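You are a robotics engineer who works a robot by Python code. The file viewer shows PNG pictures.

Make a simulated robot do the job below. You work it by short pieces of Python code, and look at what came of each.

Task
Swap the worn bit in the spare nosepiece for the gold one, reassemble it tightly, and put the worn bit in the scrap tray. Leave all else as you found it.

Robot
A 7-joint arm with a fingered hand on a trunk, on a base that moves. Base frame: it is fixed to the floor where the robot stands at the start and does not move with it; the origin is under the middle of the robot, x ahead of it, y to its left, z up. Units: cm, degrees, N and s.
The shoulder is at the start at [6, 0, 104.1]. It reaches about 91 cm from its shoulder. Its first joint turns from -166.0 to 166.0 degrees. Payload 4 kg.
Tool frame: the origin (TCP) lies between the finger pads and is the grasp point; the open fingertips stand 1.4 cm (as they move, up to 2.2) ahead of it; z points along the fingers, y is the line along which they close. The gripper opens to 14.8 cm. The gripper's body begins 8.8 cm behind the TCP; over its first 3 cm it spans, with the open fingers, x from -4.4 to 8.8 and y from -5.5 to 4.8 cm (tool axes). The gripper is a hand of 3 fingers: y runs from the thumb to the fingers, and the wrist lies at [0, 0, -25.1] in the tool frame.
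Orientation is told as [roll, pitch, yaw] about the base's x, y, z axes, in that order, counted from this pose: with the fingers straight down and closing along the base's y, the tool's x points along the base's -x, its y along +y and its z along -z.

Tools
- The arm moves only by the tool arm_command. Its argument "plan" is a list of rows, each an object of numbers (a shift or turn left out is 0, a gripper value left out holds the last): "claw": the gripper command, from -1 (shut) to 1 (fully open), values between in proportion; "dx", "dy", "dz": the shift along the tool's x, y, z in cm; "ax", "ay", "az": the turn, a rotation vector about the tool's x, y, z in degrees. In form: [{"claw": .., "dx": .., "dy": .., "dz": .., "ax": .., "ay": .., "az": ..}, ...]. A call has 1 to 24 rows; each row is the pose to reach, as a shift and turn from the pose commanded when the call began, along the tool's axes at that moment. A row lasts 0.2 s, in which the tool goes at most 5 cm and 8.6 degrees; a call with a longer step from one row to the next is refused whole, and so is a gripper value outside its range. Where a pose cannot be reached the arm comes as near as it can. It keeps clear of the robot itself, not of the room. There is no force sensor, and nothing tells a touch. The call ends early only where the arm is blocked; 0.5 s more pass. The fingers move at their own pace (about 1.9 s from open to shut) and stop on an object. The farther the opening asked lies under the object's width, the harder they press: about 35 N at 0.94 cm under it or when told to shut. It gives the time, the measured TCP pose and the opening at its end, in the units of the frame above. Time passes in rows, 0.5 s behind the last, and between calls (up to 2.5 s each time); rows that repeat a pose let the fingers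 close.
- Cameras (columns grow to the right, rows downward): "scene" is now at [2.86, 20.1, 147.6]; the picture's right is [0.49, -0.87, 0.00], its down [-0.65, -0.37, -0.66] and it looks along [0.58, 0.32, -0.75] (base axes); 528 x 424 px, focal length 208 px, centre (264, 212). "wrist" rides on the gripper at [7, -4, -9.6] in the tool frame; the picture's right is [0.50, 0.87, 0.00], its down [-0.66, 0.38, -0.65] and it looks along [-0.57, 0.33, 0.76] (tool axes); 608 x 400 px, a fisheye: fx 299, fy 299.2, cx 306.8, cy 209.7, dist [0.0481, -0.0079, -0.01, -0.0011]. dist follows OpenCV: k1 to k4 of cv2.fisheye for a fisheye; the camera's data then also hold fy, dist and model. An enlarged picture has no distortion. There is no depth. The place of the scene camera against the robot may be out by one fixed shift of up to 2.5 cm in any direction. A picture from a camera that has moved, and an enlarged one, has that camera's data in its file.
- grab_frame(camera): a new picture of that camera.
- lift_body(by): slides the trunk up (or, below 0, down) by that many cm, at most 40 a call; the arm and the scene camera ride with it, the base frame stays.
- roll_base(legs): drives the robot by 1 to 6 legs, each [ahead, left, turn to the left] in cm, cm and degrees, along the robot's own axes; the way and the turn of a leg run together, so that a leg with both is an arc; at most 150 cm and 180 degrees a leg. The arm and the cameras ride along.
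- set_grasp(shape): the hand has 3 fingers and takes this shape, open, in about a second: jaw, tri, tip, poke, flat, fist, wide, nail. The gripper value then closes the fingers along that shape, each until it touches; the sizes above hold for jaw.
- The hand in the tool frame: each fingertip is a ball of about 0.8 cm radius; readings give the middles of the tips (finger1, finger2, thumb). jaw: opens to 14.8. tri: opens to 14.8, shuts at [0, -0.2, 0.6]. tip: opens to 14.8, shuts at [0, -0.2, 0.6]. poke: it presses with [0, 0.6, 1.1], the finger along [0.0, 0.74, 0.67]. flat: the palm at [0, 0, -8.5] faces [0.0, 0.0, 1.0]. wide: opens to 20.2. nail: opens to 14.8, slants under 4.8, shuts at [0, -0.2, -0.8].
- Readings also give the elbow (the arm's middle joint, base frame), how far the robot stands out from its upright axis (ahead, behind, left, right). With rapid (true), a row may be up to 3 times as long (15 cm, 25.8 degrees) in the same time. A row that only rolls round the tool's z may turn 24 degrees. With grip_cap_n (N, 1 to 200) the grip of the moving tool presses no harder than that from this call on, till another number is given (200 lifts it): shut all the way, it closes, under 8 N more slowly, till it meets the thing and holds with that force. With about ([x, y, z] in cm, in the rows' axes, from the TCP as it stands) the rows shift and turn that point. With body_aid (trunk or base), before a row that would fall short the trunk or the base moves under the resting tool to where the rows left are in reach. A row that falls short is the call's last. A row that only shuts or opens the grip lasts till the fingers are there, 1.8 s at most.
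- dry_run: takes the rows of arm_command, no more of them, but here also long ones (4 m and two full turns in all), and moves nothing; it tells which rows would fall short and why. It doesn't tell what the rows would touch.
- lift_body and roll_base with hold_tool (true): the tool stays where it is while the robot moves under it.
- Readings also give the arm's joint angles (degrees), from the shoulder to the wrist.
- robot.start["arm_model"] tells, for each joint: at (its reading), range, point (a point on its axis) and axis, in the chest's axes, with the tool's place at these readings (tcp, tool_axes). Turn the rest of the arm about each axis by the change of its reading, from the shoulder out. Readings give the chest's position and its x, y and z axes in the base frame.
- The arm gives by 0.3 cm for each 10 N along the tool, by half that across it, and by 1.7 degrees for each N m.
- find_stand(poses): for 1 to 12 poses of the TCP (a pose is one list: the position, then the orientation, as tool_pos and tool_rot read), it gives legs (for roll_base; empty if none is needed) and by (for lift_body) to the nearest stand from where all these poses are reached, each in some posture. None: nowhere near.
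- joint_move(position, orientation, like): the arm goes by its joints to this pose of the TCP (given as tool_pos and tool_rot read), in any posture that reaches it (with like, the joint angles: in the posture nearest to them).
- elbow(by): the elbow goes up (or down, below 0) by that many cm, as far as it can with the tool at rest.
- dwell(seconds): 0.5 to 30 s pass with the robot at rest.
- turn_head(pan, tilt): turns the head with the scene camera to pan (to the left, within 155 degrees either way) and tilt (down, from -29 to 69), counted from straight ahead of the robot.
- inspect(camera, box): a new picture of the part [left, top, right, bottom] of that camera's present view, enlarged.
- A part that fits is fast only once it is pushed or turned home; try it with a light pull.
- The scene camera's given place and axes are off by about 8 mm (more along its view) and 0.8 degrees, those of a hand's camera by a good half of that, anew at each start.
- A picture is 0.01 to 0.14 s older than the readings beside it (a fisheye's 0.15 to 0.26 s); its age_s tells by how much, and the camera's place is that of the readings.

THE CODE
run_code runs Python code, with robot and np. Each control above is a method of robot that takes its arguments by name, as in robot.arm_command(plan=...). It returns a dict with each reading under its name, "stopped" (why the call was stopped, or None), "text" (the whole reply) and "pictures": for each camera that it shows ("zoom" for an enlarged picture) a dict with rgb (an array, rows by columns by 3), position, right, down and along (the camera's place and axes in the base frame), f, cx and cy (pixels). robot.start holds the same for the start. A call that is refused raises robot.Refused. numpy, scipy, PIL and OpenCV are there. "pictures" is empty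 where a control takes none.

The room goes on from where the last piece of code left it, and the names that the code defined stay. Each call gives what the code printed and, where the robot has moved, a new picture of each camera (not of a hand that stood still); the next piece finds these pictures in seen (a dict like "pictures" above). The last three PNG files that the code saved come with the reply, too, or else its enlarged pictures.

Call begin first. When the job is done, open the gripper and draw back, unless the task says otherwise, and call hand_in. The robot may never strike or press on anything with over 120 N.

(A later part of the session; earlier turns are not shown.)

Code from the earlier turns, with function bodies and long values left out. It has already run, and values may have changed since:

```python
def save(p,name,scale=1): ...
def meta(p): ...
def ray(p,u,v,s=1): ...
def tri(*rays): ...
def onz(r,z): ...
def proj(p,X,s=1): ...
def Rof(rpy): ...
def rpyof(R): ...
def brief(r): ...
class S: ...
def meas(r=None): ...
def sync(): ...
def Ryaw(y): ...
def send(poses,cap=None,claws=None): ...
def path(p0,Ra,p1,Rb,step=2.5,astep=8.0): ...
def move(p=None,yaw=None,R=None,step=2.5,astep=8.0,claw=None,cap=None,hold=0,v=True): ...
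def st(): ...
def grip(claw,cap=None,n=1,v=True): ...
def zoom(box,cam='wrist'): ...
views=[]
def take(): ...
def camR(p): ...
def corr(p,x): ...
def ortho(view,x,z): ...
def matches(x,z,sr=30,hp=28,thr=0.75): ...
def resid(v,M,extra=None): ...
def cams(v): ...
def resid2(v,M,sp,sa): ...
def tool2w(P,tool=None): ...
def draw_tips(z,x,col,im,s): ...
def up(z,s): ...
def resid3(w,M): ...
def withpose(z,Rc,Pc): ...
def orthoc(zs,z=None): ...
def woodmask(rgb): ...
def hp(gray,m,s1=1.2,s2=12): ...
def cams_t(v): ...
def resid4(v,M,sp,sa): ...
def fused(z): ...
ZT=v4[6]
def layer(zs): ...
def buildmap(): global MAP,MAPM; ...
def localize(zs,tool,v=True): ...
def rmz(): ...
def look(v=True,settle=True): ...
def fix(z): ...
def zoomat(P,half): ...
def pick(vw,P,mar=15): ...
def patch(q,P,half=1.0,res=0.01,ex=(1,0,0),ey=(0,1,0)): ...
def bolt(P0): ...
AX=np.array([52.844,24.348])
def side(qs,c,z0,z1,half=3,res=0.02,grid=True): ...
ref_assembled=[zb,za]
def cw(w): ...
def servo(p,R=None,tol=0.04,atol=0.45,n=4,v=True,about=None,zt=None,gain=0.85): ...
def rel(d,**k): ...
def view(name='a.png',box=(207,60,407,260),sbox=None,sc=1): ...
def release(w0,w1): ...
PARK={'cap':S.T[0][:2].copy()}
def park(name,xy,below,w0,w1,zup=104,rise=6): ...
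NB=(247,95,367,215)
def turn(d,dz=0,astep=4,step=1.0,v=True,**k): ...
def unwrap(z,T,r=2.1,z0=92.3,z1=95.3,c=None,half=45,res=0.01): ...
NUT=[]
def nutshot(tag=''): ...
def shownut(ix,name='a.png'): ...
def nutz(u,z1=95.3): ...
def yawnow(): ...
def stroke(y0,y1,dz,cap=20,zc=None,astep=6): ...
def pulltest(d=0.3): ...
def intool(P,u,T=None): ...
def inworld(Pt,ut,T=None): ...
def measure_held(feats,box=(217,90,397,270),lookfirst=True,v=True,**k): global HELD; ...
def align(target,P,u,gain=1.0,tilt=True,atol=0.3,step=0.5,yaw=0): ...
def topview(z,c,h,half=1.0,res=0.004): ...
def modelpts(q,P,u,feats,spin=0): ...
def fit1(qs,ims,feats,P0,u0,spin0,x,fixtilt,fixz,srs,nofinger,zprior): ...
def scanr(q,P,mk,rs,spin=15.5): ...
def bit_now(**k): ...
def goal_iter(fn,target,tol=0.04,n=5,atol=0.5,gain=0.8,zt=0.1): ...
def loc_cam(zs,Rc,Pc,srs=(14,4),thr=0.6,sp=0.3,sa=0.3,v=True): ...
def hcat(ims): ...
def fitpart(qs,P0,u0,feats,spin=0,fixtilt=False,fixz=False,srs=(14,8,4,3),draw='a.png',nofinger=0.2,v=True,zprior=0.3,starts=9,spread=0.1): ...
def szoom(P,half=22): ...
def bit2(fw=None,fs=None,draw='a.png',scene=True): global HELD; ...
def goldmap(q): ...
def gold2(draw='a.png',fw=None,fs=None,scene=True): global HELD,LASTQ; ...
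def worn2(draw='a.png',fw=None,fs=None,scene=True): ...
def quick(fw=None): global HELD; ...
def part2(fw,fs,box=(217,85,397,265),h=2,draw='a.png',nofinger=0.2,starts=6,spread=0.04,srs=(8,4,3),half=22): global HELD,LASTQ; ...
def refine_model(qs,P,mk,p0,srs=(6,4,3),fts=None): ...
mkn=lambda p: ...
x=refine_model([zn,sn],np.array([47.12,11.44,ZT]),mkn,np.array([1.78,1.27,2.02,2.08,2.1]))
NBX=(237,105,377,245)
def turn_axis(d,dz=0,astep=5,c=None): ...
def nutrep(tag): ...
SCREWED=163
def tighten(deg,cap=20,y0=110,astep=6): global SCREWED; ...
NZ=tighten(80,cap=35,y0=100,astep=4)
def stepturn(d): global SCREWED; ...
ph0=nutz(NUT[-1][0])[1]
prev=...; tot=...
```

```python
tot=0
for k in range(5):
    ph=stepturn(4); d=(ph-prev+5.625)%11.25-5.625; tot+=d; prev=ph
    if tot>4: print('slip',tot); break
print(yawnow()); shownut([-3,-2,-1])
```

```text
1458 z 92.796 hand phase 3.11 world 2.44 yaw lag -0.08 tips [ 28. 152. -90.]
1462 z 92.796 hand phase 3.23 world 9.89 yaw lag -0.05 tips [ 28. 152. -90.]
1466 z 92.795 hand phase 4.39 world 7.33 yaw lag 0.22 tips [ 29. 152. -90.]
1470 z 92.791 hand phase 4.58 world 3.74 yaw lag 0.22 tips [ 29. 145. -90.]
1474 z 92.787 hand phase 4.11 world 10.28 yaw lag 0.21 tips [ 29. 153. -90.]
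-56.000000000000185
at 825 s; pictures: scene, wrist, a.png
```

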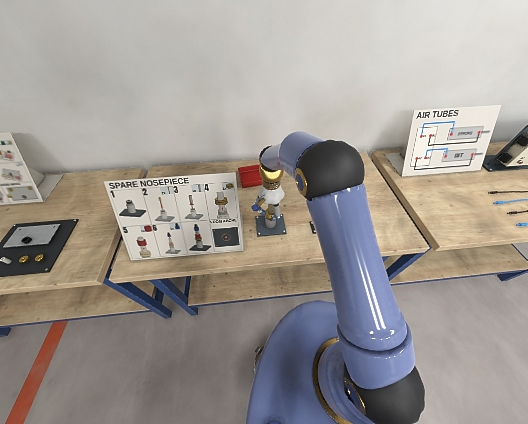

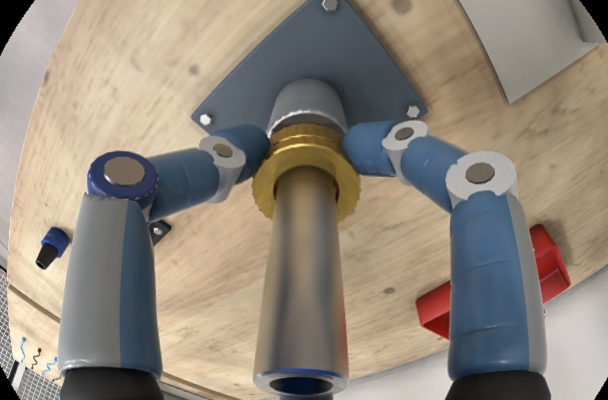

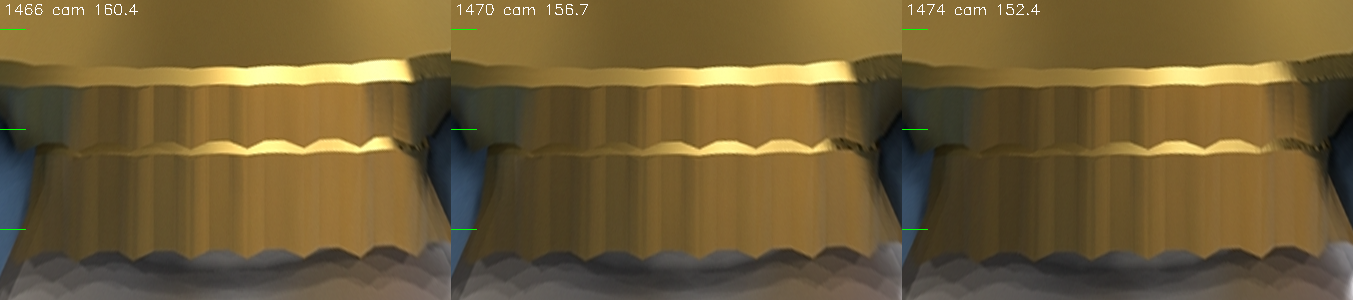

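```python
release(4.2,5.6); turn(20-yawnow(),astep=8,v=False); servo([*AX,94.13],tol=0.06,zt=0.08,n=2,v=False,gain=0.7)
nutrep('open'); grip(cw(4.8),n=1,v=False); grip(-1,cap=35,n=3,v=False); nutrep('grip')
prev=nutz(NUT[-1][0])[1]; tot=0
for k in range(12):
    ph=stepturn(4); d=(ph-prev+5.625)%11.25-5.625; tot+=d; prev=ph
    if tot>6: print('slip',tot); break
print(yawnow(),tot); shownut([-3,-2,-1])
```

```text
t 827.3 pos [52.84 24.53 94.16] rot [-0.4, -0.2, -56.1] err [0.094 0.076 0.068] [-0.39  0.22 -0.1 ] w 5.51 q7 -9.0
loc n 130 med 0.0036 pos [52.821 24.348 94.205] rpy [ 0.08  0.17 19.69] vs reading [ 0.02  -0.16   0.072]
    open z 92.816 phase in hand 7.33 world 11.19
loc n 115 med 0.0035 pos [52.802 24.276 94.086] rpy [ 0.08  0.21 19.44] vs reading [-0.005 -0.144  0.111]
    grip z 92.806 phase in hand 7.74 world 0.41
1478 z 92.809 hand phase 0.37 world 0.48 yaw lag -0.36 tips [ 27. 148. -89.]
1482 z 92.816 hand phase 3.32 world 11.06 yaw lag 0.13 tips [ 25. 148. -89.]
slip 6.829999999999998
12.000000000000206 6.829999999999998
at 836 s; pictures: scene, wrist, a.png
```

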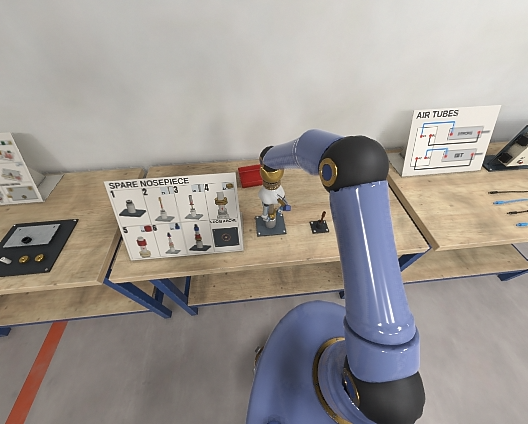

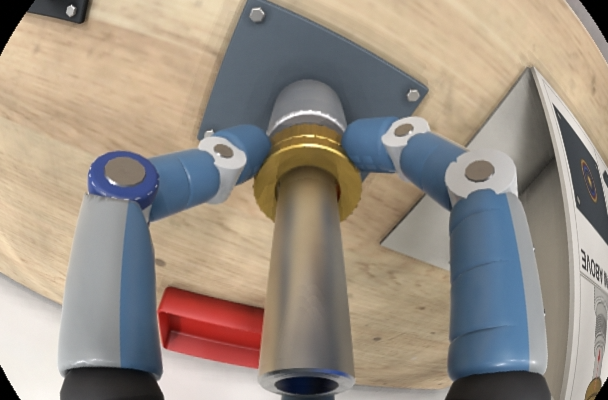

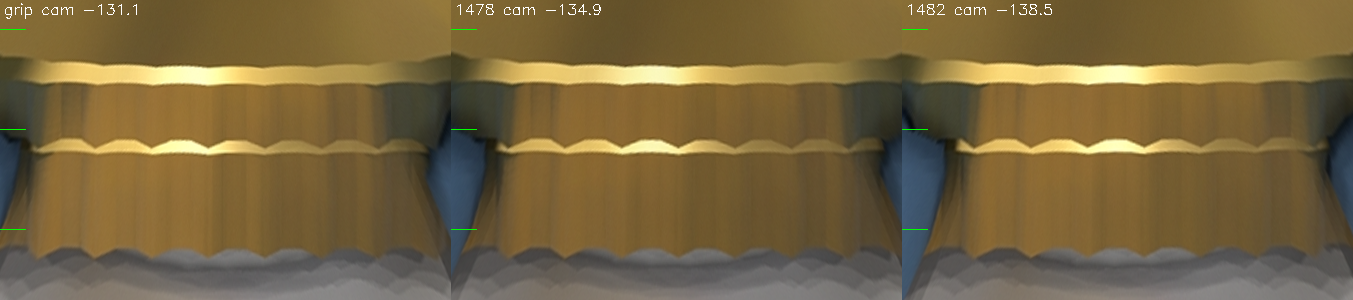

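```python
for k in range(6):
    ph=stepturn(4); d=(ph-prev+5.625)%11.25-5.625; tot+=d; prev=ph
    if tot>20: print('slip',tot); break
print(yawnow(),tot); shownut([-3,-2,-1])
```

```text
1486 z 92.812 hand phase 5.43 world 9.15 yaw lag 0.39 tips [ 26. 148. -89.]
1490 z 92.808 hand phase 4.19 world 3.61 yaw lag 0.26 tips [ 29. 149. -89.]
1494 z 92.814 hand phase 4.38 world 0.08 yaw lag 0.51 tips [ 29. 149. -89.]
1498 z 92.809 hand phase 4.06 world 6.74 yaw lag 0.55 tips [ 36. 153. -89.]
1502 z 92.805 hand phase 5.51 world 4.19 yaw lag 0.54 tips [ 31. 153. -89.]
1506 z 92.803 hand phase 8.41 world 3.19 yaw lag 0.58 tips [ 30. 149. -90.]
-11.999999999999872 11.919999999999998
at 843 s; pictures: scene, wrist, a.png
```

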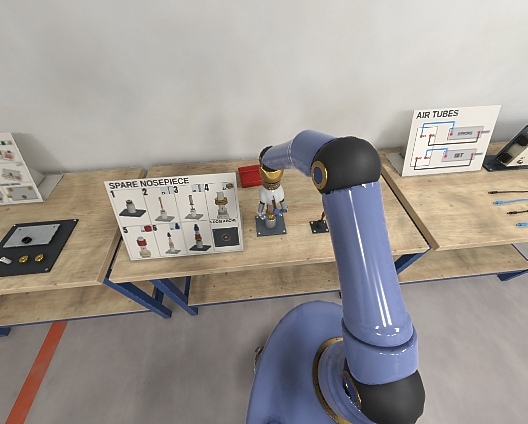

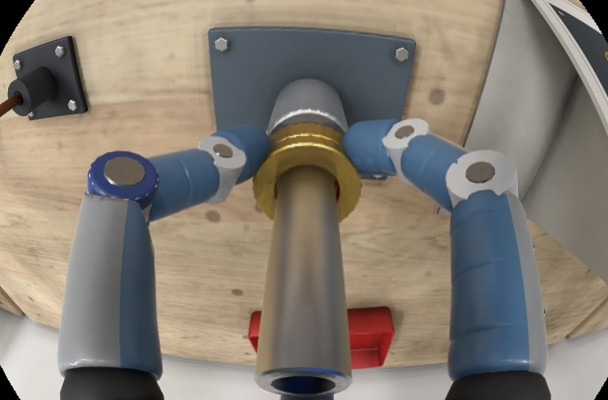

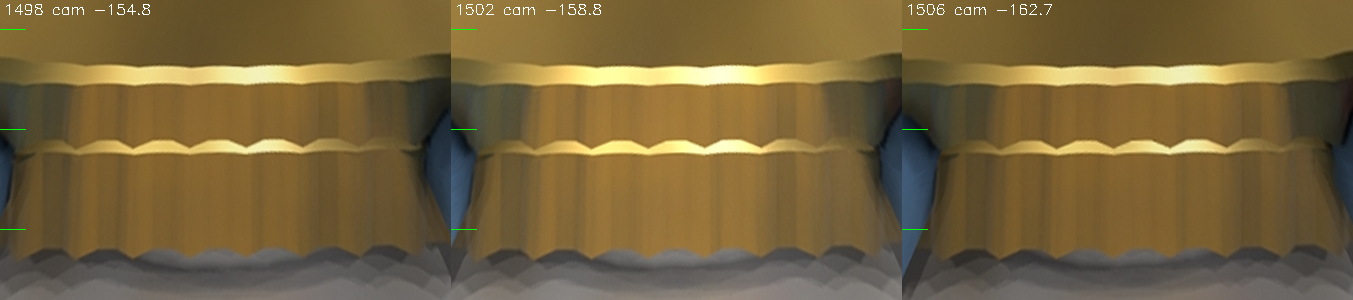

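```python
for k in range(4):
    ph=stepturn(4); d=(ph-prev+5.625)%11.25-5.625; tot+=d; prev=ph
print(yawnow(),tot); shownut([-3,-2,-1])
```

```text
1510 z 92.801 hand phase 10.0 world 0.45 yaw lag 0.35 tips [ 26. 149. -90.]
1514 z 92.795 hand phase 10.16 world 8.16 yaw lag 0.70 tips [ 26. 149. -92.]
1518 z 92.796 hand phase 9.52 world 3.37 yaw lag 0.70 tips [ 30. 150. -92.]
1522 z 92.794 hand phase 9.62 world 10.87 yaw lag 0.84 tips [ 30. 154. -92.]
-27.99999999999993 13.129999999999997
at 848 s; pictures: scene, wrist, a.png
```

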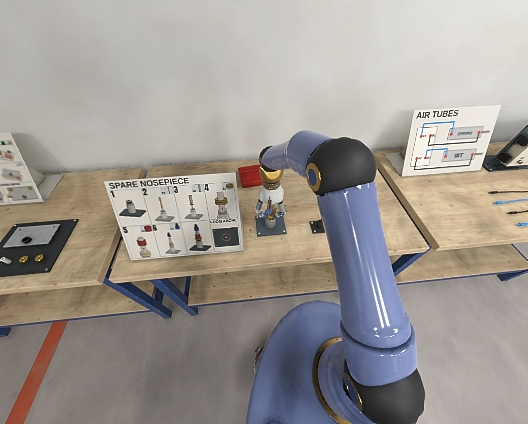

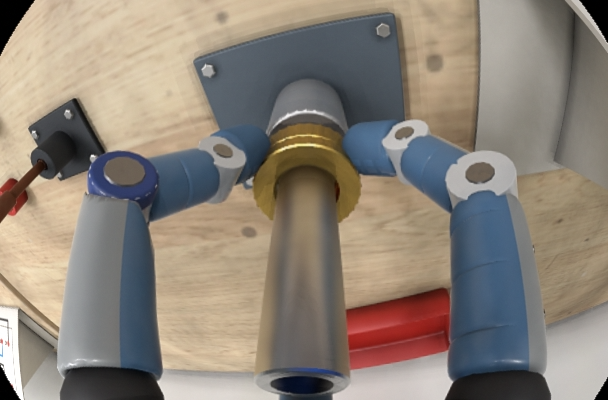

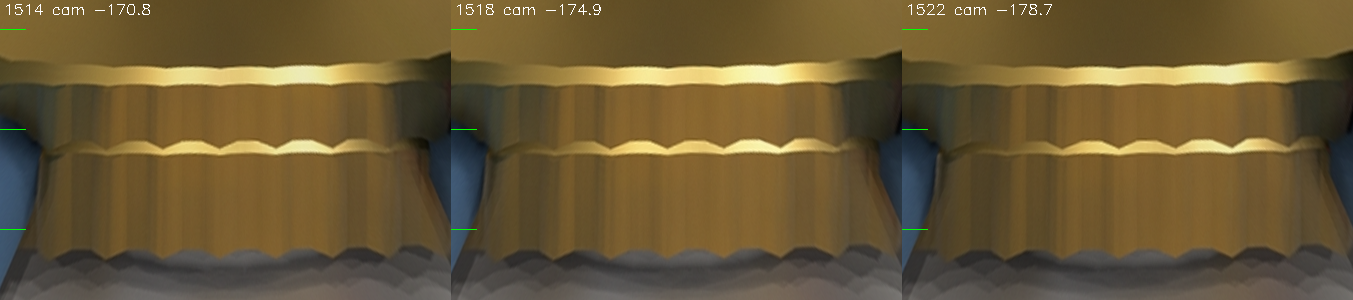

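```python
release(4.2,5.8); nutrep('released'); S.last=robot.dwell(seconds=3); nutrep('later')
turn(-50-yawnow(),astep=8,v=False); nutrep('at -50'); shownut([0,-3,-1])
```

```text
t 850.2 pos [52.76 24.47 94.12] rot [-0.3, -0.1, -28.1] err [0.014 0.016 0.048] [-0.31  0.05 -0.1 ] w 5.73 q7 -32.3
loc n 258 med 0.0024 pos [52.83  24.387 94.155] rpy [ -0.34  -0.12 -28.03] vs reading [-0.057 -0.136  0.065]
    released z 92.801 phase in hand 0.05 world 0.29
loc n 259 med 0.0024 pos [52.831 24.388 94.155] rpy [ -0.34  -0.13 -28.04] vs reading [-0.056 -0.136  0.065]
    later z 92.803 phase in hand 0.04 world 0.27
loc n 411 med 0.0027 pos [52.796 24.366 94.126] rpy [ -0.38  -0.13 -50.29] vs reading [-0.013 -0.063  0.069]
    at -50 z 92.794 phase in hand 10.75 world 0.27
at 856 s; pictures: scene, wrist, a.png
```

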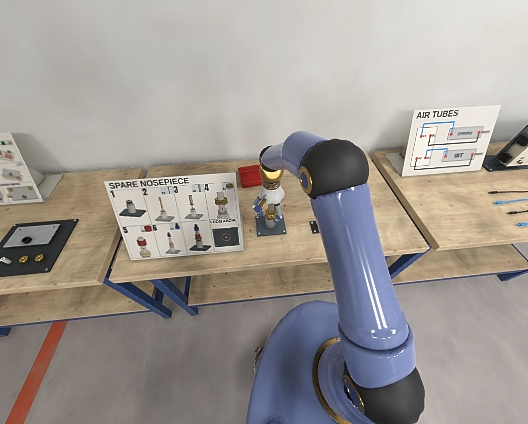

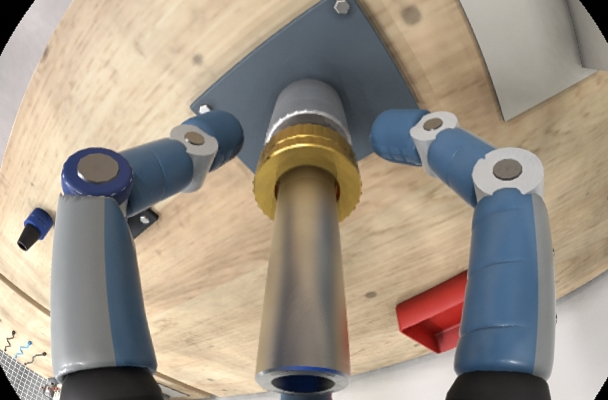

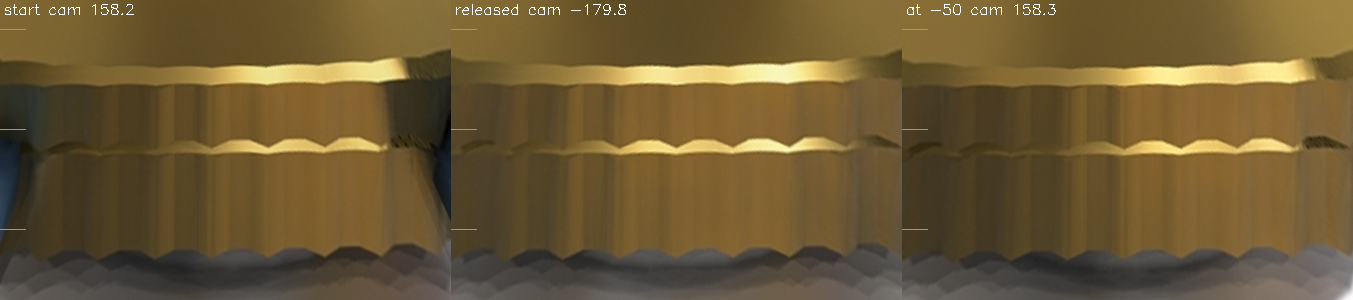

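```python
turn(15-yawnow(),astep=8,v=False); rel([0,0,11.5],step=1.0,v=False); move([57,8,104],yaw=15,v=False); move([*PARK['collar'],101],v=False); move([*PARK['collar'],92],v=False); look()
zn=zoomat([*PARK['collar'],86.3],45); sn=szoom([*PARK['collar'],86],14); rmz()
mkc=lambda p:[('c',p[0],p[1],0,355),('s',0.15,p[0]-0.15,p[2]),('c',p[0]-0.05,p[3],110,250),('c',0.05,p[4],-60,60)]
Pn,un=fitpart(zn,[*PARK['collar'],ZT],[0,0,1.],mkc([2.38,1.25,1.69,1.67,1.68]),fixtilt=True,fixz=True,spread=0.05,draw=None)
x=refine_model([zn],np.array([*Pn[:2],ZT]),mkc,np.array([2.38,1.25,1.69,1.67,1.68]))
F_COL=mkc(x[2:]); PARK['collar']=x[:2]
Pn,un=fitpart([zn,sn],[*PARK['collar'],ZT],[0,0,1.],F_COL,spread=0.02,starts=3,srs=(4,3))
```

```text
loc n 404 med 0.0034 pos [60.223 -7.07  92.161] rpy [-0.27 -0.07 14.82] vs reading [-0.097  0.079  0.089]
fit P [60.475 -6.951 85.124] tilt [-0. -0.] spin 0.0 score 115/162
Traceback (most recent call last):
  File "code100", line 5, in <module>
    x=refine_model([zn],np.array([*Pn[:2],ZT]),mkc,np.array([2.38,1.25,1.69,1.67,1.68]))
  File "code86", line 13, in refine_model
    so=least_squares(f,x); x=so.x
  File "code86", line 11, in f
    W,_=modelpts(q,np.array([x[0],x[1],P[2]]),U,mk(x[2:])); e=np.sum((proj(q,W)-o)*nn,1)[ok]/0.7; out.append(np.sign(e)*np.sqrt(2*np.log1p(e*e/2)))
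                                                                      ~~~~~~~~~^~
ValueError: operands could not be broadcast together with shapes (173,2) (175,2)
at 866 s; pictures: scene, wrist, 2496_zoom.png, 2497_zoom.png, 2498_zoom.png
```

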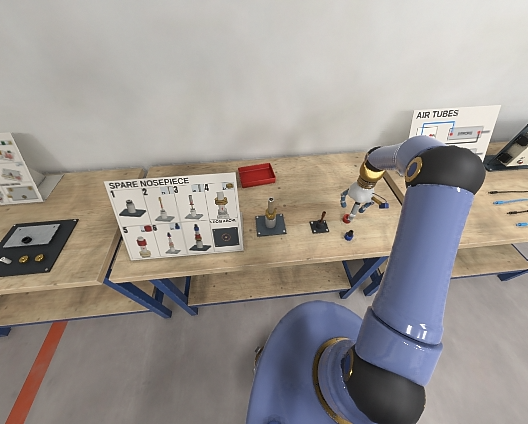

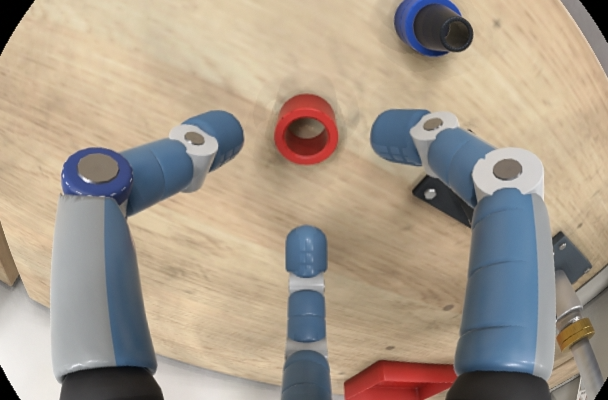

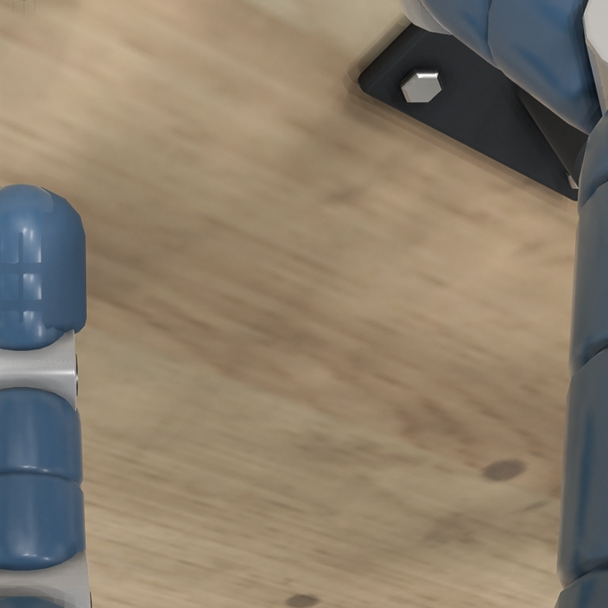

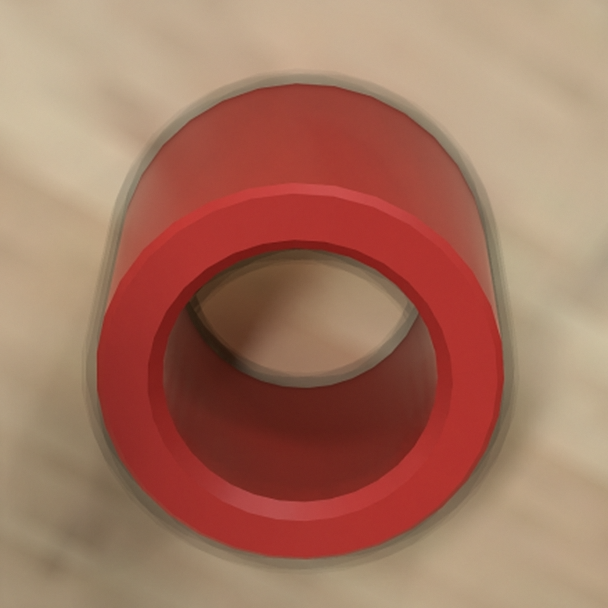

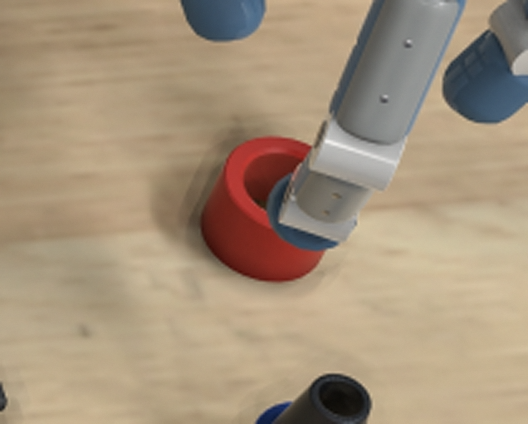

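```python
mkc=lambda p:[('c',p[0],p[1],0,355),('s',0.15,2.2,p[2]),('c',p[0]-0.05,p[3],110,250),('c',0.05,p[4],-60,60)]
x=refine_model([zn],np.array([*Pn[:2],ZT]),mkc,np.array([2.38,1.25,1.69,1.67,1.68]))
F_COL=mkc(x[2:]); PARK['collar']=x[:2]
rel([*(PARK['collar']-S.T[0][:2]),86.95-S.T[0][2]],step=0.7,v=False); servo([*PARK['collar'],86.95],Ryaw(15),tol=0.06,n=3,gain=0.7)
grip(cw(4.0),n=2,v=False); grip(-1,cap=15,n=3); look(); HELD=intool(np.array([*PARK['collar'],ZT+0.05]),np.array([0,0,1.]))
rel([0,0,2],step=0.4,v=False); move([*PARK['collar'],103],v=False); move([56,12,105.5],v=False); move([*AX,105.5],yaw=108,v=False)
P,u=part2(F_COL,F_COL,box=NBX,h=1,spread=0.06,starts=9,srs=(10,6,3),half=16); print(HELD)
```

```text
[60.479 -6.947  2.367  1.258  1.684  1.677  1.687] 0.8910825048307374 [0.006 0.005 0.015 0.002 0.002 0.003 0.006]
  servo 0 err [-0.103 -0.098 -0.155] [0.25 0.13 0.19]
  servo 1 err [-0.033  0.017  0.022] [0.25 0.12 0.17]
t 872.7 pos [60.54 -6.97 86.71] rot [-0.3, -0.1, 14.8] err [-0.071 -0.057  0.03 ] [-0.26 -0.17 -0.2 ] w 2.9 q7 -106.3
  tips [[1.74, 0.95, 0.57], [-1.89, 1.18, 0.62], [0.03, -2.22, 0.48]]
loc n 166 med 0.0046 pos [60.512 -6.956 86.917] rpy [-0.28 -0.06 14.81] vs reading [-0.135  0.053  0.206]
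fit P [ 52.959  24.339 103.766] tilt [-0.26  1.29] spin 0.0 score 198/290
   off [ 0.115 -0.009] tcp [ 52.926  24.283 105.429]
(array([-0.047, -0.047,  1.663]), array([-0.02 , -0.003, -1.   ]))
at 882 s; pictures: scene, wrist, a.png
```

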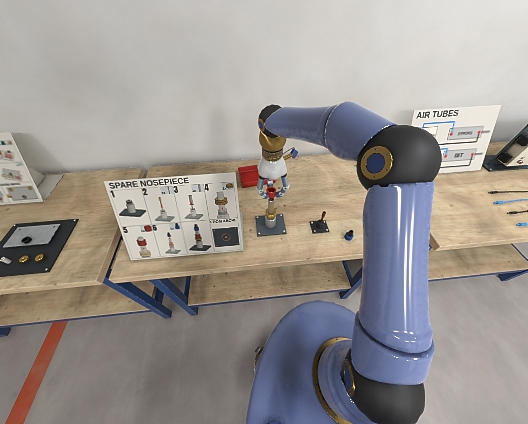

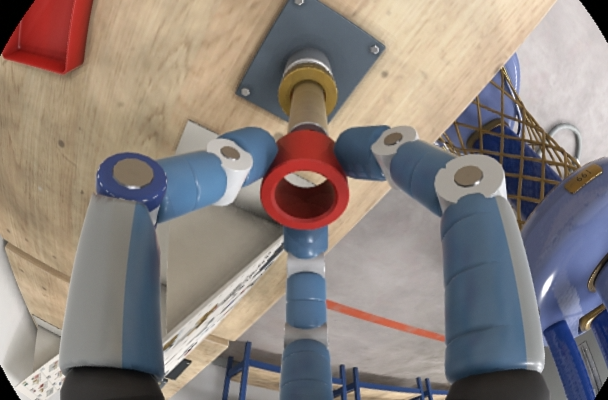

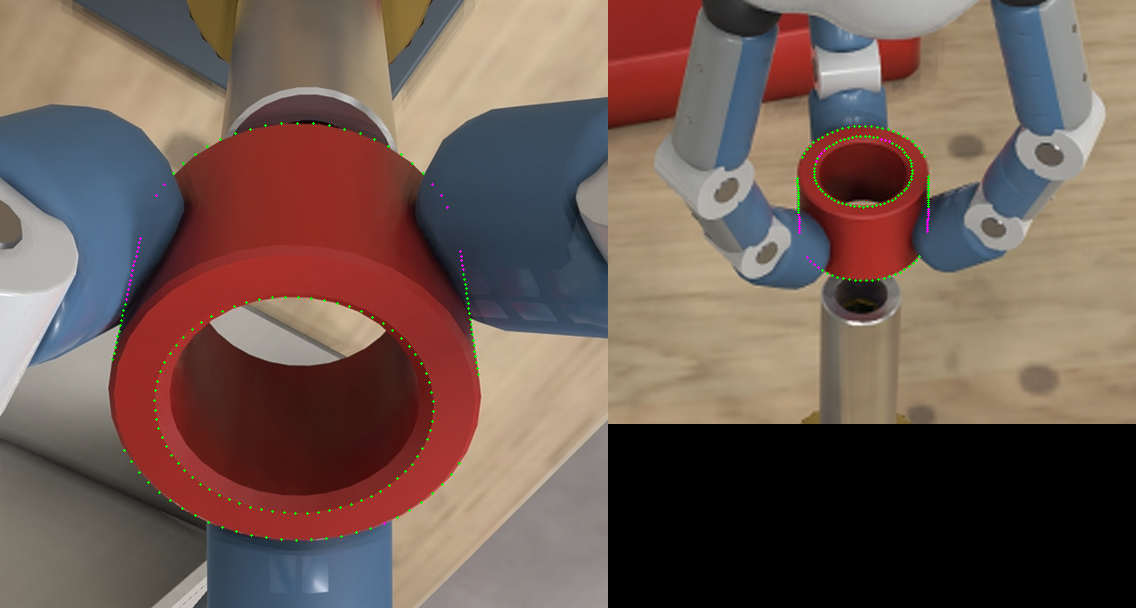

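```python
h_=F_COL[0][1]
F_COL_ON=[('c',h_,1.258,-90,90),('s',1.3,2.2,1.684),('c',h_-0.05,1.677,90,135),('c',h_-0.05,1.677,225,270),('c',0.05,1.687,-45,45)]
for z in (102.6,102.0,101.7,101.15,100.3,98.0,96.0,94.9):
    align([*AX,z],P,u,gain=0.9 if z>101.5 else 1.0,atol=0.7,step=0.15 if z>100 else 0.3); ft=F_COL if z>100 else F_COL_ON
    P,u=part2(ft,ft,box=NBX,h=1,half=16,srs=(6,3),spread=0.03)
    if P[2]-z>0.2: print('LAG'); break
```

```text
fit P [ 52.883  24.316 102.849] tilt [0.   0.32] spin 0.0 score 200/282
   off [ 0.039 -0.032] tcp [ 52.871  24.232 104.506]
LAG
at 884 s; pictures: scene, wrist, a.png
```

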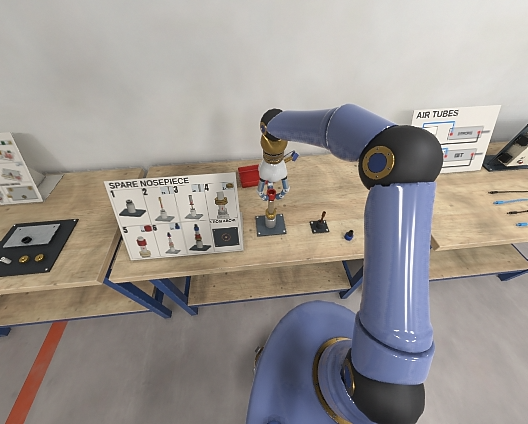

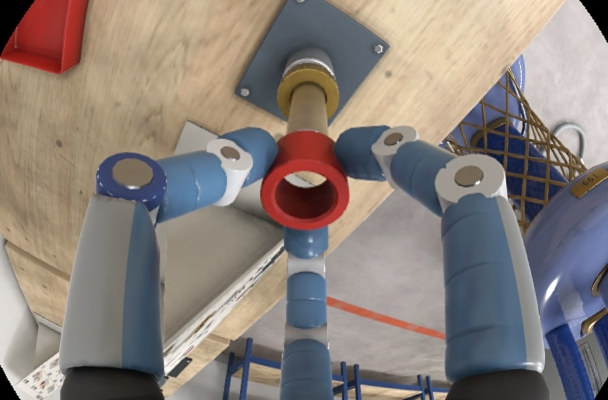

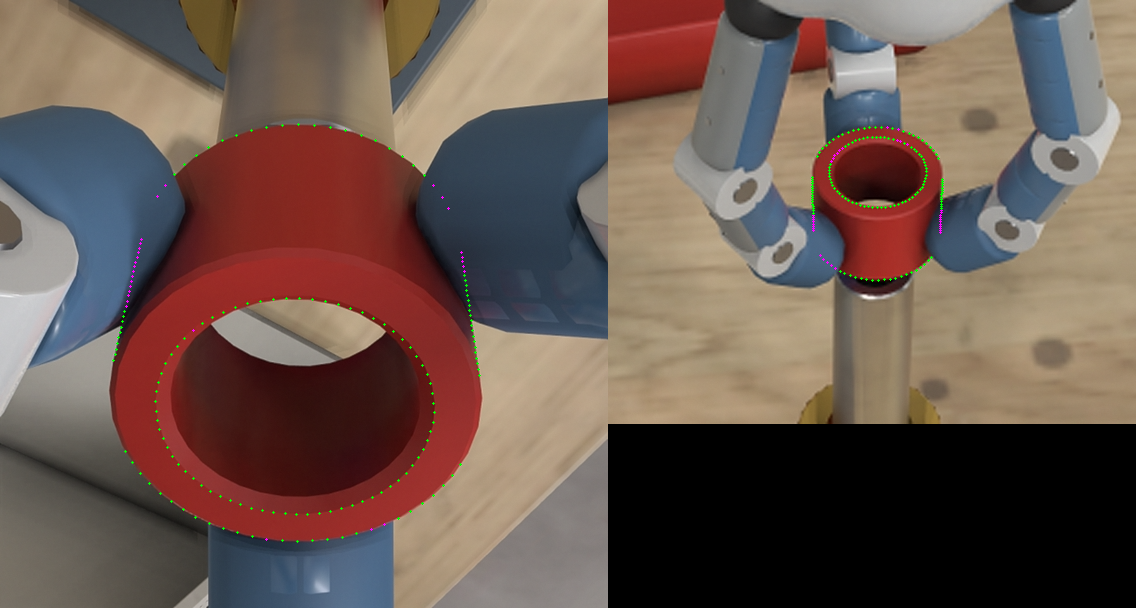

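```python
for z in (102.1,101.7,101.15,100.3,98.0,96.0,94.9):
    align([*AX,z],P,u,gain=1.0,atol=0.7,step=0.15 if z>100 else 0.3); ft=F_COL if z>100 else F_COL_ON
    P,u=part2(ft,ft,box=NBX,h=1,half=16,srs=(6,3),spread=0.03)
    if z<101.5 and P[2]-z>0.22: print('LAG'); break
```

```text
fit P [ 52.798  24.356 102.052] tilt [-0.09  0.37] spin 0.0 score 206/289
   off [-0.046  0.008] tcp [ 52.784  24.273 103.709]
fit P [ 52.834  24.35  101.75 ] tilt [-0.19 -0.31] spin 0.0 score 210/284
   off [-0.01   0.002] tcp [ 52.812  24.266 103.398]
fit P [ 52.885  24.385 101.031] tilt [-0.02 -0.33] spin 0.0 score 208/277
   off [0.041 0.037] tcp [ 52.869  24.31  102.677]
fit P [ 52.882  24.286 100.409] tilt [ 0.26 -0.43] spin 0.0 score 209/281
   off [ 0.038 -0.062] tcp [ 52.854  24.205 102.054]
fit P [52.805 24.394 98.087] tilt [-0.13 -1.3 ] spin 0.0 score 153/184
   off [-0.039  0.046] tcp [52.79  24.317 99.726]
fit P [52.87  24.283 95.935] tilt [ 0.36 -0.05] spin 0.0 score 158/183
   off [ 0.026 -0.065] tcp [52.862 24.243 97.579]
fit P [52.812 24.402 94.863] tilt [ 0.49 -0.08] spin 0.0 score 163/183
   off [-0.032  0.054] tcp [52.803 24.368 96.508]
at 898 s; pictures: scene, wrist, a.png
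```

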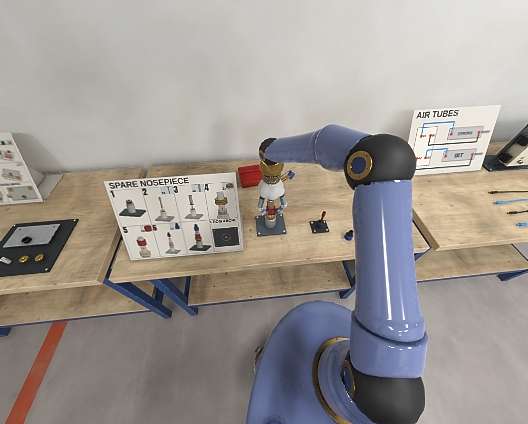

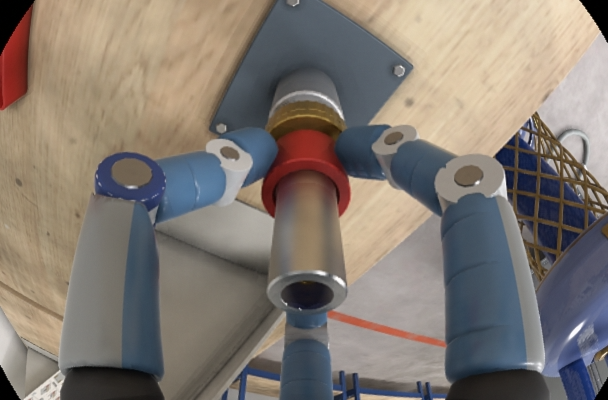

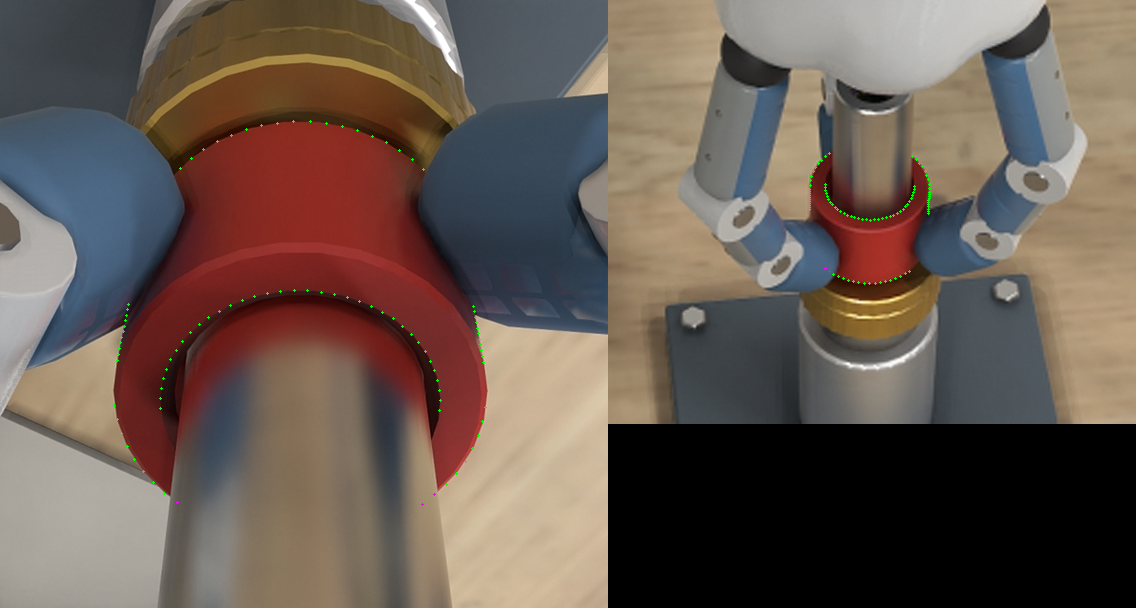

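```python
align([*AX,94.45],P,u,gain=1.0,tilt=False,step=0.12); P,u=part2(F_COL_ON,F_COL_ON,box=NBX,h=1,half=16,srs=(6,3),spread=0.03,draw=None)
release(3.2,5.4); rel([0,0,10],step=1.0,v=False); move([52,10,105],yaw=15,v=False); move([*PARK['cap'],102],v=False); move([*PARK['cap'],93],v=False); look()
zn=zoomat([*PARK['cap'],87.3],48); sn=szoom([*PARK['cap'],87],16); rmz()
mkp=lambda p:[('c',p[0],p[1],0,355),('s',0.15,1.9,p[2]),('c',p[3],p[4],95,130),('c',p[3],p[4],230,265),('c',0.05,p[5],-60,60),('c',p[6],p[7],-75,75)]
p0=np.array([4.52,0.55,1.48,2.05,1.47,1.48,2.1,1.1])
Pn,un=fitpart(zn,[*PARK['cap'],ZT],[0,0,1.],mkp(p0),fixtilt=True,fixz=True,spread=0.03,draw=None,nofinger=False)
x=refine_model([zn],np.array([*Pn[:2],ZT]),mkp,p0)
F_CAP=mkp(x[2:]); PARK['cap']=x[:2]
Pn,un=fitpart([zn,sn],[*PARK['cap'],ZT],[0,0,1.],F_CAP,spread=0.02,starts=3,srs=(4,3),nofinger=False)
```

```text
fit P [52.876 24.28  94.506] tilt [ 0.3  -0.15] spin 0.0 score 158/183
   off [ 0.032 -0.068] tcp [52.876 24.238 96.145]
t 901.6 pos [52.73 24.33 96.04] rot [0.5, 0.1, 107.6] err [-0.004 -0.039 -0.036] [-0.23  0.06 -0.4 ] w 5.39 q7 -153.2
loc n 415 med 0.0034 pos [51.88  -6.871 93.27 ] rpy [-0.04 -0.16 14.91] vs reading [-0.032  0.056  0.122]
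fit P [51.928 -6.925 85.124] tilt [0. 0.] spin 0.0 score 91/181
[51.935 -6.922  4.523  0.555  1.484  2.076  1.49   1.501  2.214  1.14 ] 0.7252878017268714 [0.006 0.005 0.015 0.001 0.002 0.025 0.006 0.006 0.02  0.004]
fit P [51.921 -6.933 85.182] tilt [-0.09 -0.13] spin 0.0 score 238/351
at 910 s; pictures: scene, wrist, a.png
```

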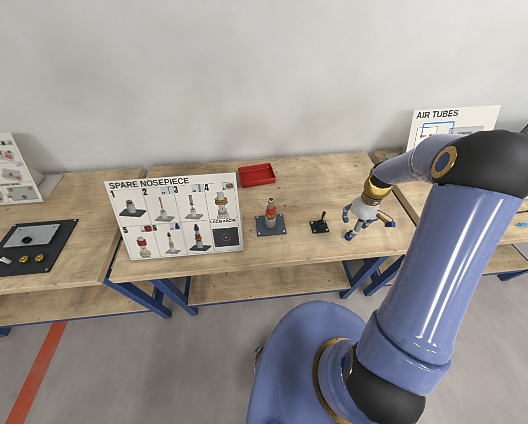

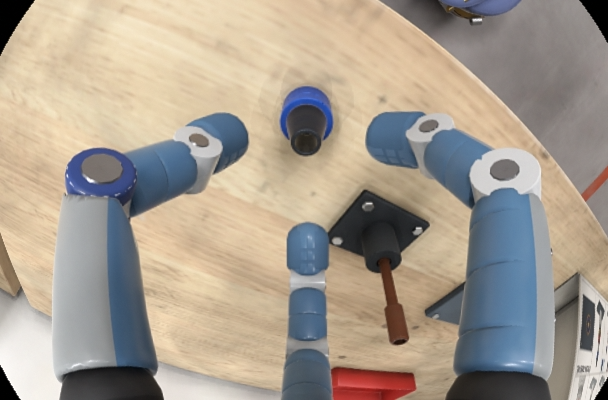

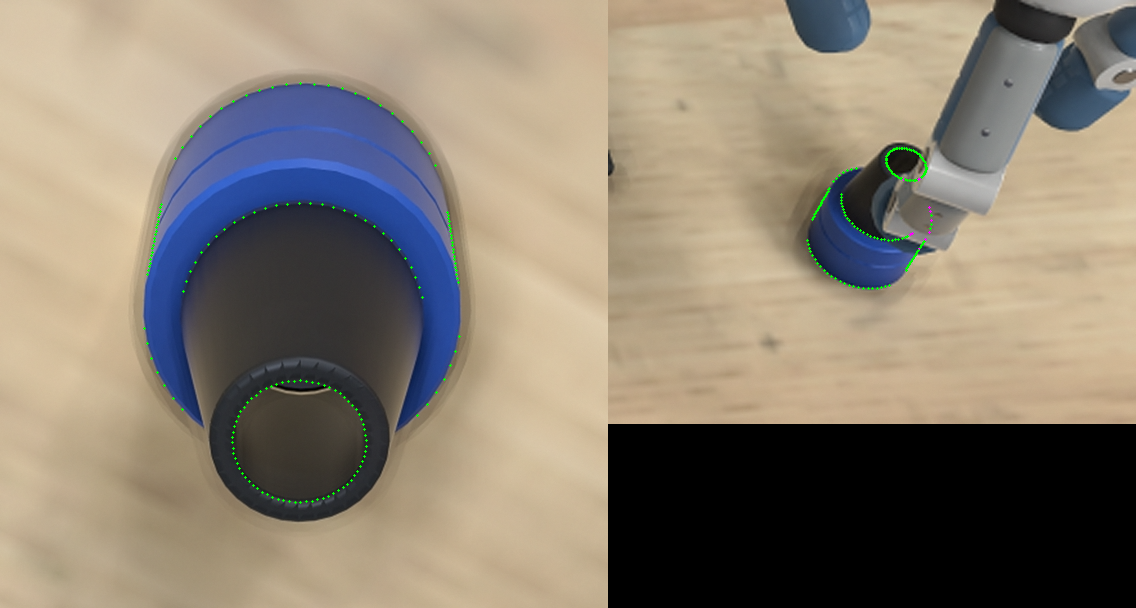

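```python
PARK['cap']=np.array([51.925,-6.93])
rel([*(PARK['cap']-S.T[0][:2]),86.8-S.T[0][2]],step=0.7,v=False); servo([*PARK['cap'],86.75],Ryaw(15),tol=0.06,n=3,gain=0.7)
grip(cw(3.6),n=2,v=False); grip(-1,cap=28,n=3); look(); HELD=intool(np.array([*PARK['cap'],ZT+0.05]),np.array([0,0,1.]))
rel([0,0,2],step=0.4,v=False); move([*PARK['cap'],103],v=False); move([52,12,105.5],v=False); move([*AX,105.2],yaw=108,v=False)
CBX=(232,110,382,260)
F_CAP_H=[f for f in F_CAP if f[0]!='s']; F_CAP_H[3]=('c',0.05,F_CAP_H[3][2],-45,45)
P,u=part2(F_CAP_H,F_CAP_H,box=CBX,h=2,spread=0.06,starts=9,srs=(10,6,3),half=16,nofinger=False); print(HELD)
```

```text
servo 0 err [ 0.082 -0.051 -0.126] [0.02 0.17 0.1 ]
  servo 1 err [0.058 0.047 0.   ] [-0.01  0.17  0.09]
  servo 2 err [-0.042  0.021  0.021] [0.01 0.17 0.1 ]
t 917.7 pos [51.93 -7.02 86.54] rot [-0.1, -0.2, 15.0] err [-0.123 -0.013  0.097] [-0.04 -0.22 -0.  ] w 2.72 q7 -107.4
  tips [[1.71, 1.02, 0.49], [-1.62, 0.96, 0.53], [0.04, -1.75, 0.52]]
loc n 114 med 0.0049 pos [51.971 -6.952 86.709] rpy [-0.05 -0.18 14.91] vs reading [-0.029  0.013  0.178]
fit P [ 52.896  24.195 103.735] tilt [0.28 1.31] spin 0.0 score 189/263
   off [ 0.052 -0.153] tcp [ 52.94   24.26  105.159]
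(array([0.045, 0.057, 1.424]), array([-0.017, -0.009, -1.   ]))
at 927 s; pictures: scene, wrist, a.png
```

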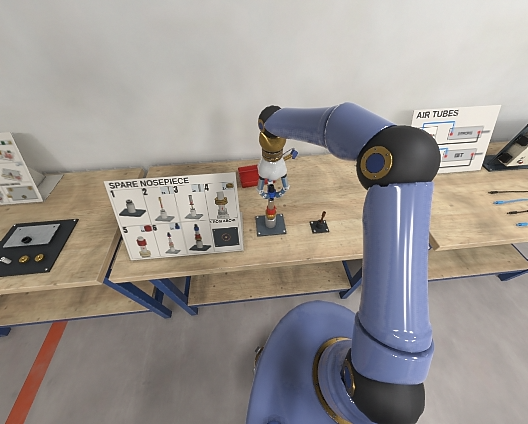

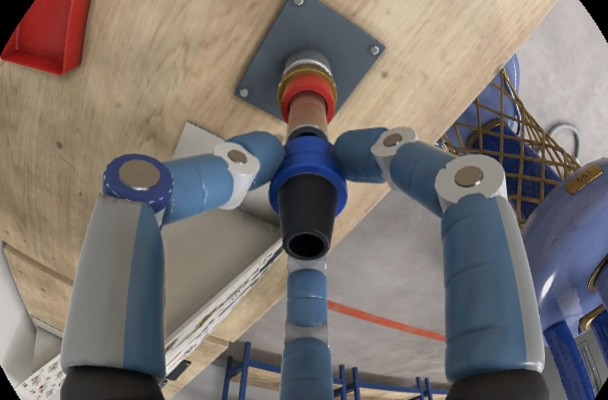

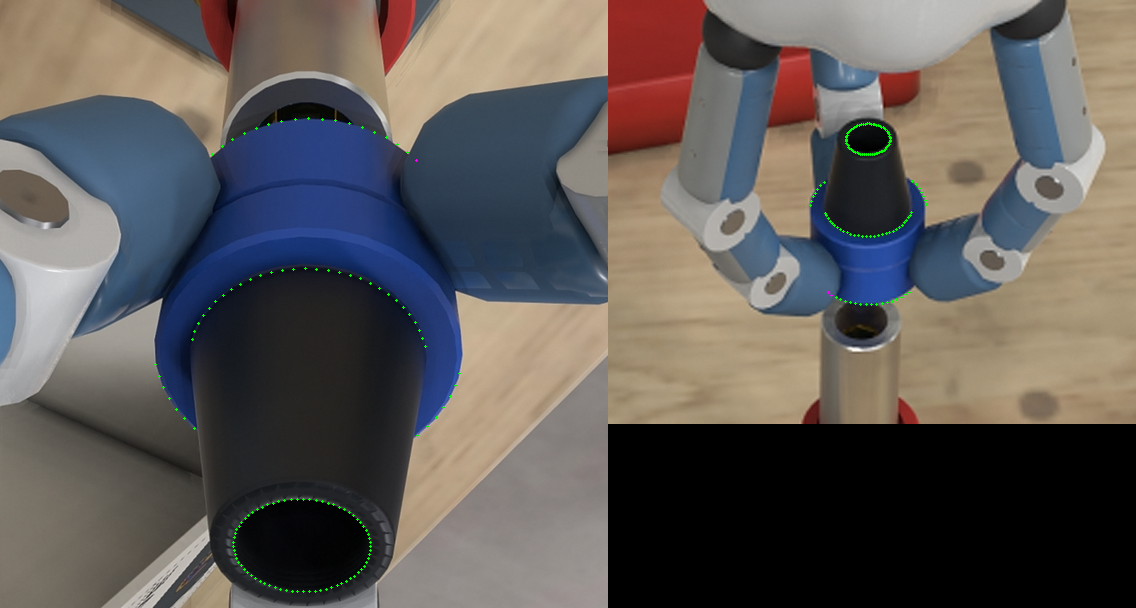

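```python
print('original:'); Pc0,_=fitpart([ref_assembled[1]]+[q for q in views[0]['zc'] if 20<proj(q,[*AX,102.5])[0]<588 and 20<proj(q,[*AX,102.5])[1]<588],[*AX,100.28],[0,0,1.],F_CAP,fixtilt=True,nofinger=False,spread=0.02,starts=3,srs=(5,3),draw=None)
for z in (102.6,102.05,101.7,101.25):
    align([*AX,z],P,u,gain=1.0,atol=0.6,step=0.15)
    P,u=part2(F_CAP_H,F_CAP_H,box=CBX,h=2,half=16,srs=(6,3),spread=0.03,nofinger=False)
st()
```

```text
original:
fit P [ 52.829  24.327 100.299] tilt [0. 0.] spin 0.0 score 250/362
fit P [ 52.839  24.29  102.653] tilt [0.08 0.24] spin 0.0 score 191/263
   off [-0.005 -0.058] tcp [ 52.869  24.336 104.079]
fit P [ 52.888  24.36  102.113] tilt [0.11 0.3 ] spin 0.0 score 193/262
   off [0.044 0.012] tcp [ 52.921  24.409 103.538]
fit P [ 52.892  24.303 101.704] tilt [0.12 0.26] spin 0.0 score 201/263
   off [ 0.048 -0.045] tcp [ 52.921  24.353 103.124]
fit P [ 52.838  24.345 101.283] tilt [-0.28  0.46] spin 0.0 score 185/263
   off [-0.006 -0.003] tcp [ 52.86   24.399 102.71 ]
t 933.9 pos [ 52.71  24.52 102.79] rot [-0.5, -1.2, 107.6] err [ 0.012 -0.041  0.194] [-0.02  0.18 -0.4 ] w 2.69 q7 -155.5
at 934 s; pictures: scene, wrist, a.png
```

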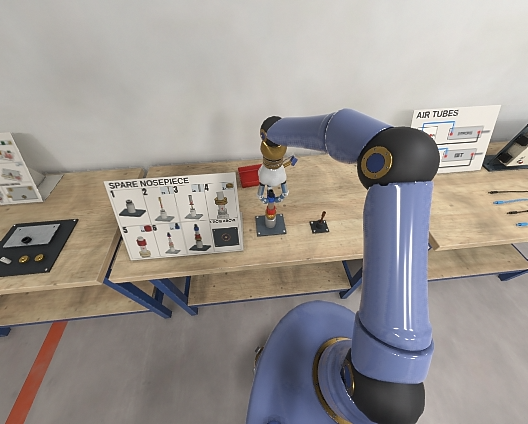

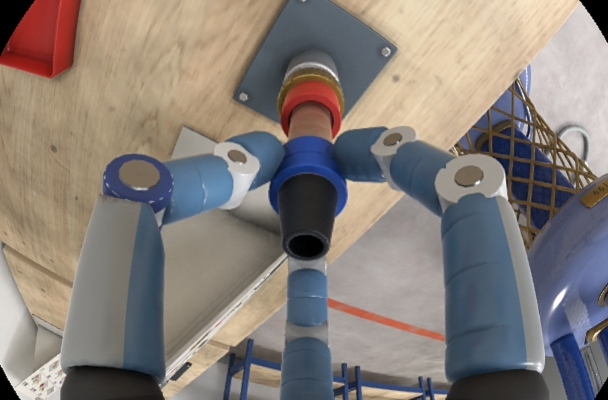

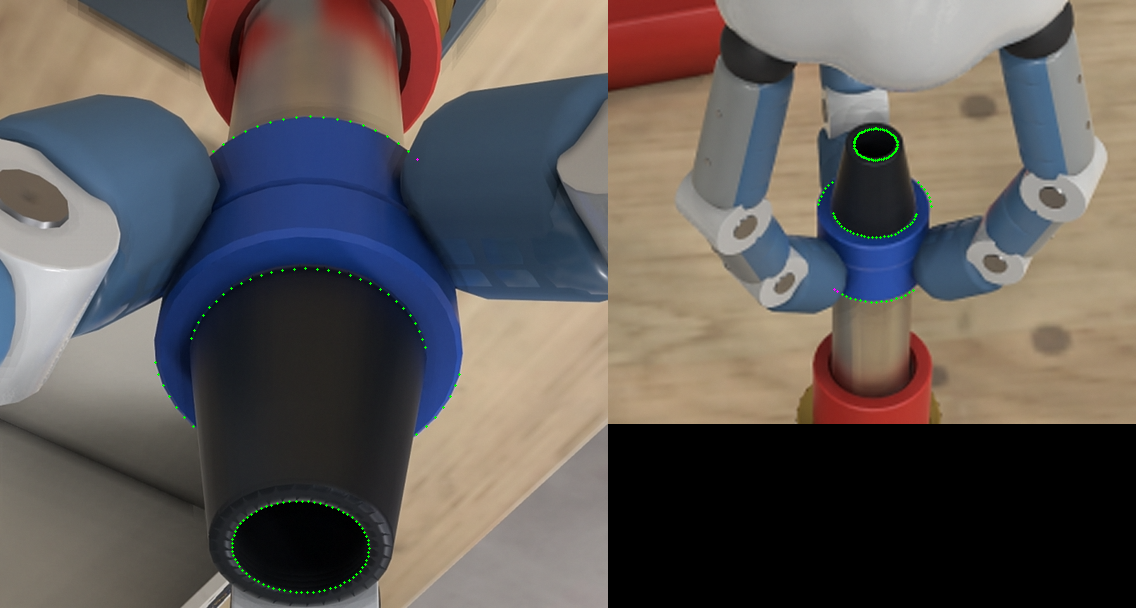

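```python
zc0=S.p[2]; zt0=S.T[0][2]
for k in range(6):
    zp=P[2]; rel([0,0,-0.3],step=0.08,v=False)
    P,u=part2(F_CAP_H,F_CAP_H,box=CBX,h=2,half=16,srs=(6,3),spread=0.03,nofinger=False)
    lag=(zc0-S.p[2])-(zt0-S.T[0][2]); print('   cap z %.3f  lag %.2f'%(P[2],lag))
    if lag>0.62: break
```

```text
fit P [ 52.841  24.339 101.119] tilt [-0.02  0.22] spin 0.0 score 181/263
   off [-0.003 -0.009] tcp [ 52.862  24.394 102.511]
   cap z 101.119  lag 0.10
fit P [ 52.879  24.28  100.949] tilt [-0.04  0.81] spin 0.0 score 115/210
   off [ 0.035 -0.068] tcp [ 52.828  24.418 102.228]
   cap z 100.949  lag 0.12
fit P [ 52.845  24.329 100.796] tilt [ 1.73 -0.58] spin 0.0 score 172/261
   off [ 0.001 -0.019] tcp [ 52.836  24.388 102.128]
   cap z 100.796  lag 0.32
fit P [ 52.844  24.333 100.658] tilt [ 1.41 -0.26] spin 0.0 score 169/262
   off [-0.    -0.015] tcp [ 52.839  24.383 101.954]
   cap z 100.658  lag 0.44
fit P [ 52.836  24.338 100.272] tilt [ 1.   -0.12] spin 0.0 score 172/262
   off [-0.008 -0.01 ] tcp [ 52.841  24.358 101.584]
   cap z 100.272  lag 0.37
fit P [ 52.846  24.332 100.268] tilt [ 0.2  -0.18] spin 0.0 score 144/261
   off [ 0.002 -0.016] tcp [ 52.857  24.371 101.511]
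   cap z 100.268  lag 0.60
at 943 s; pictures: scene, wrist, a.png
```

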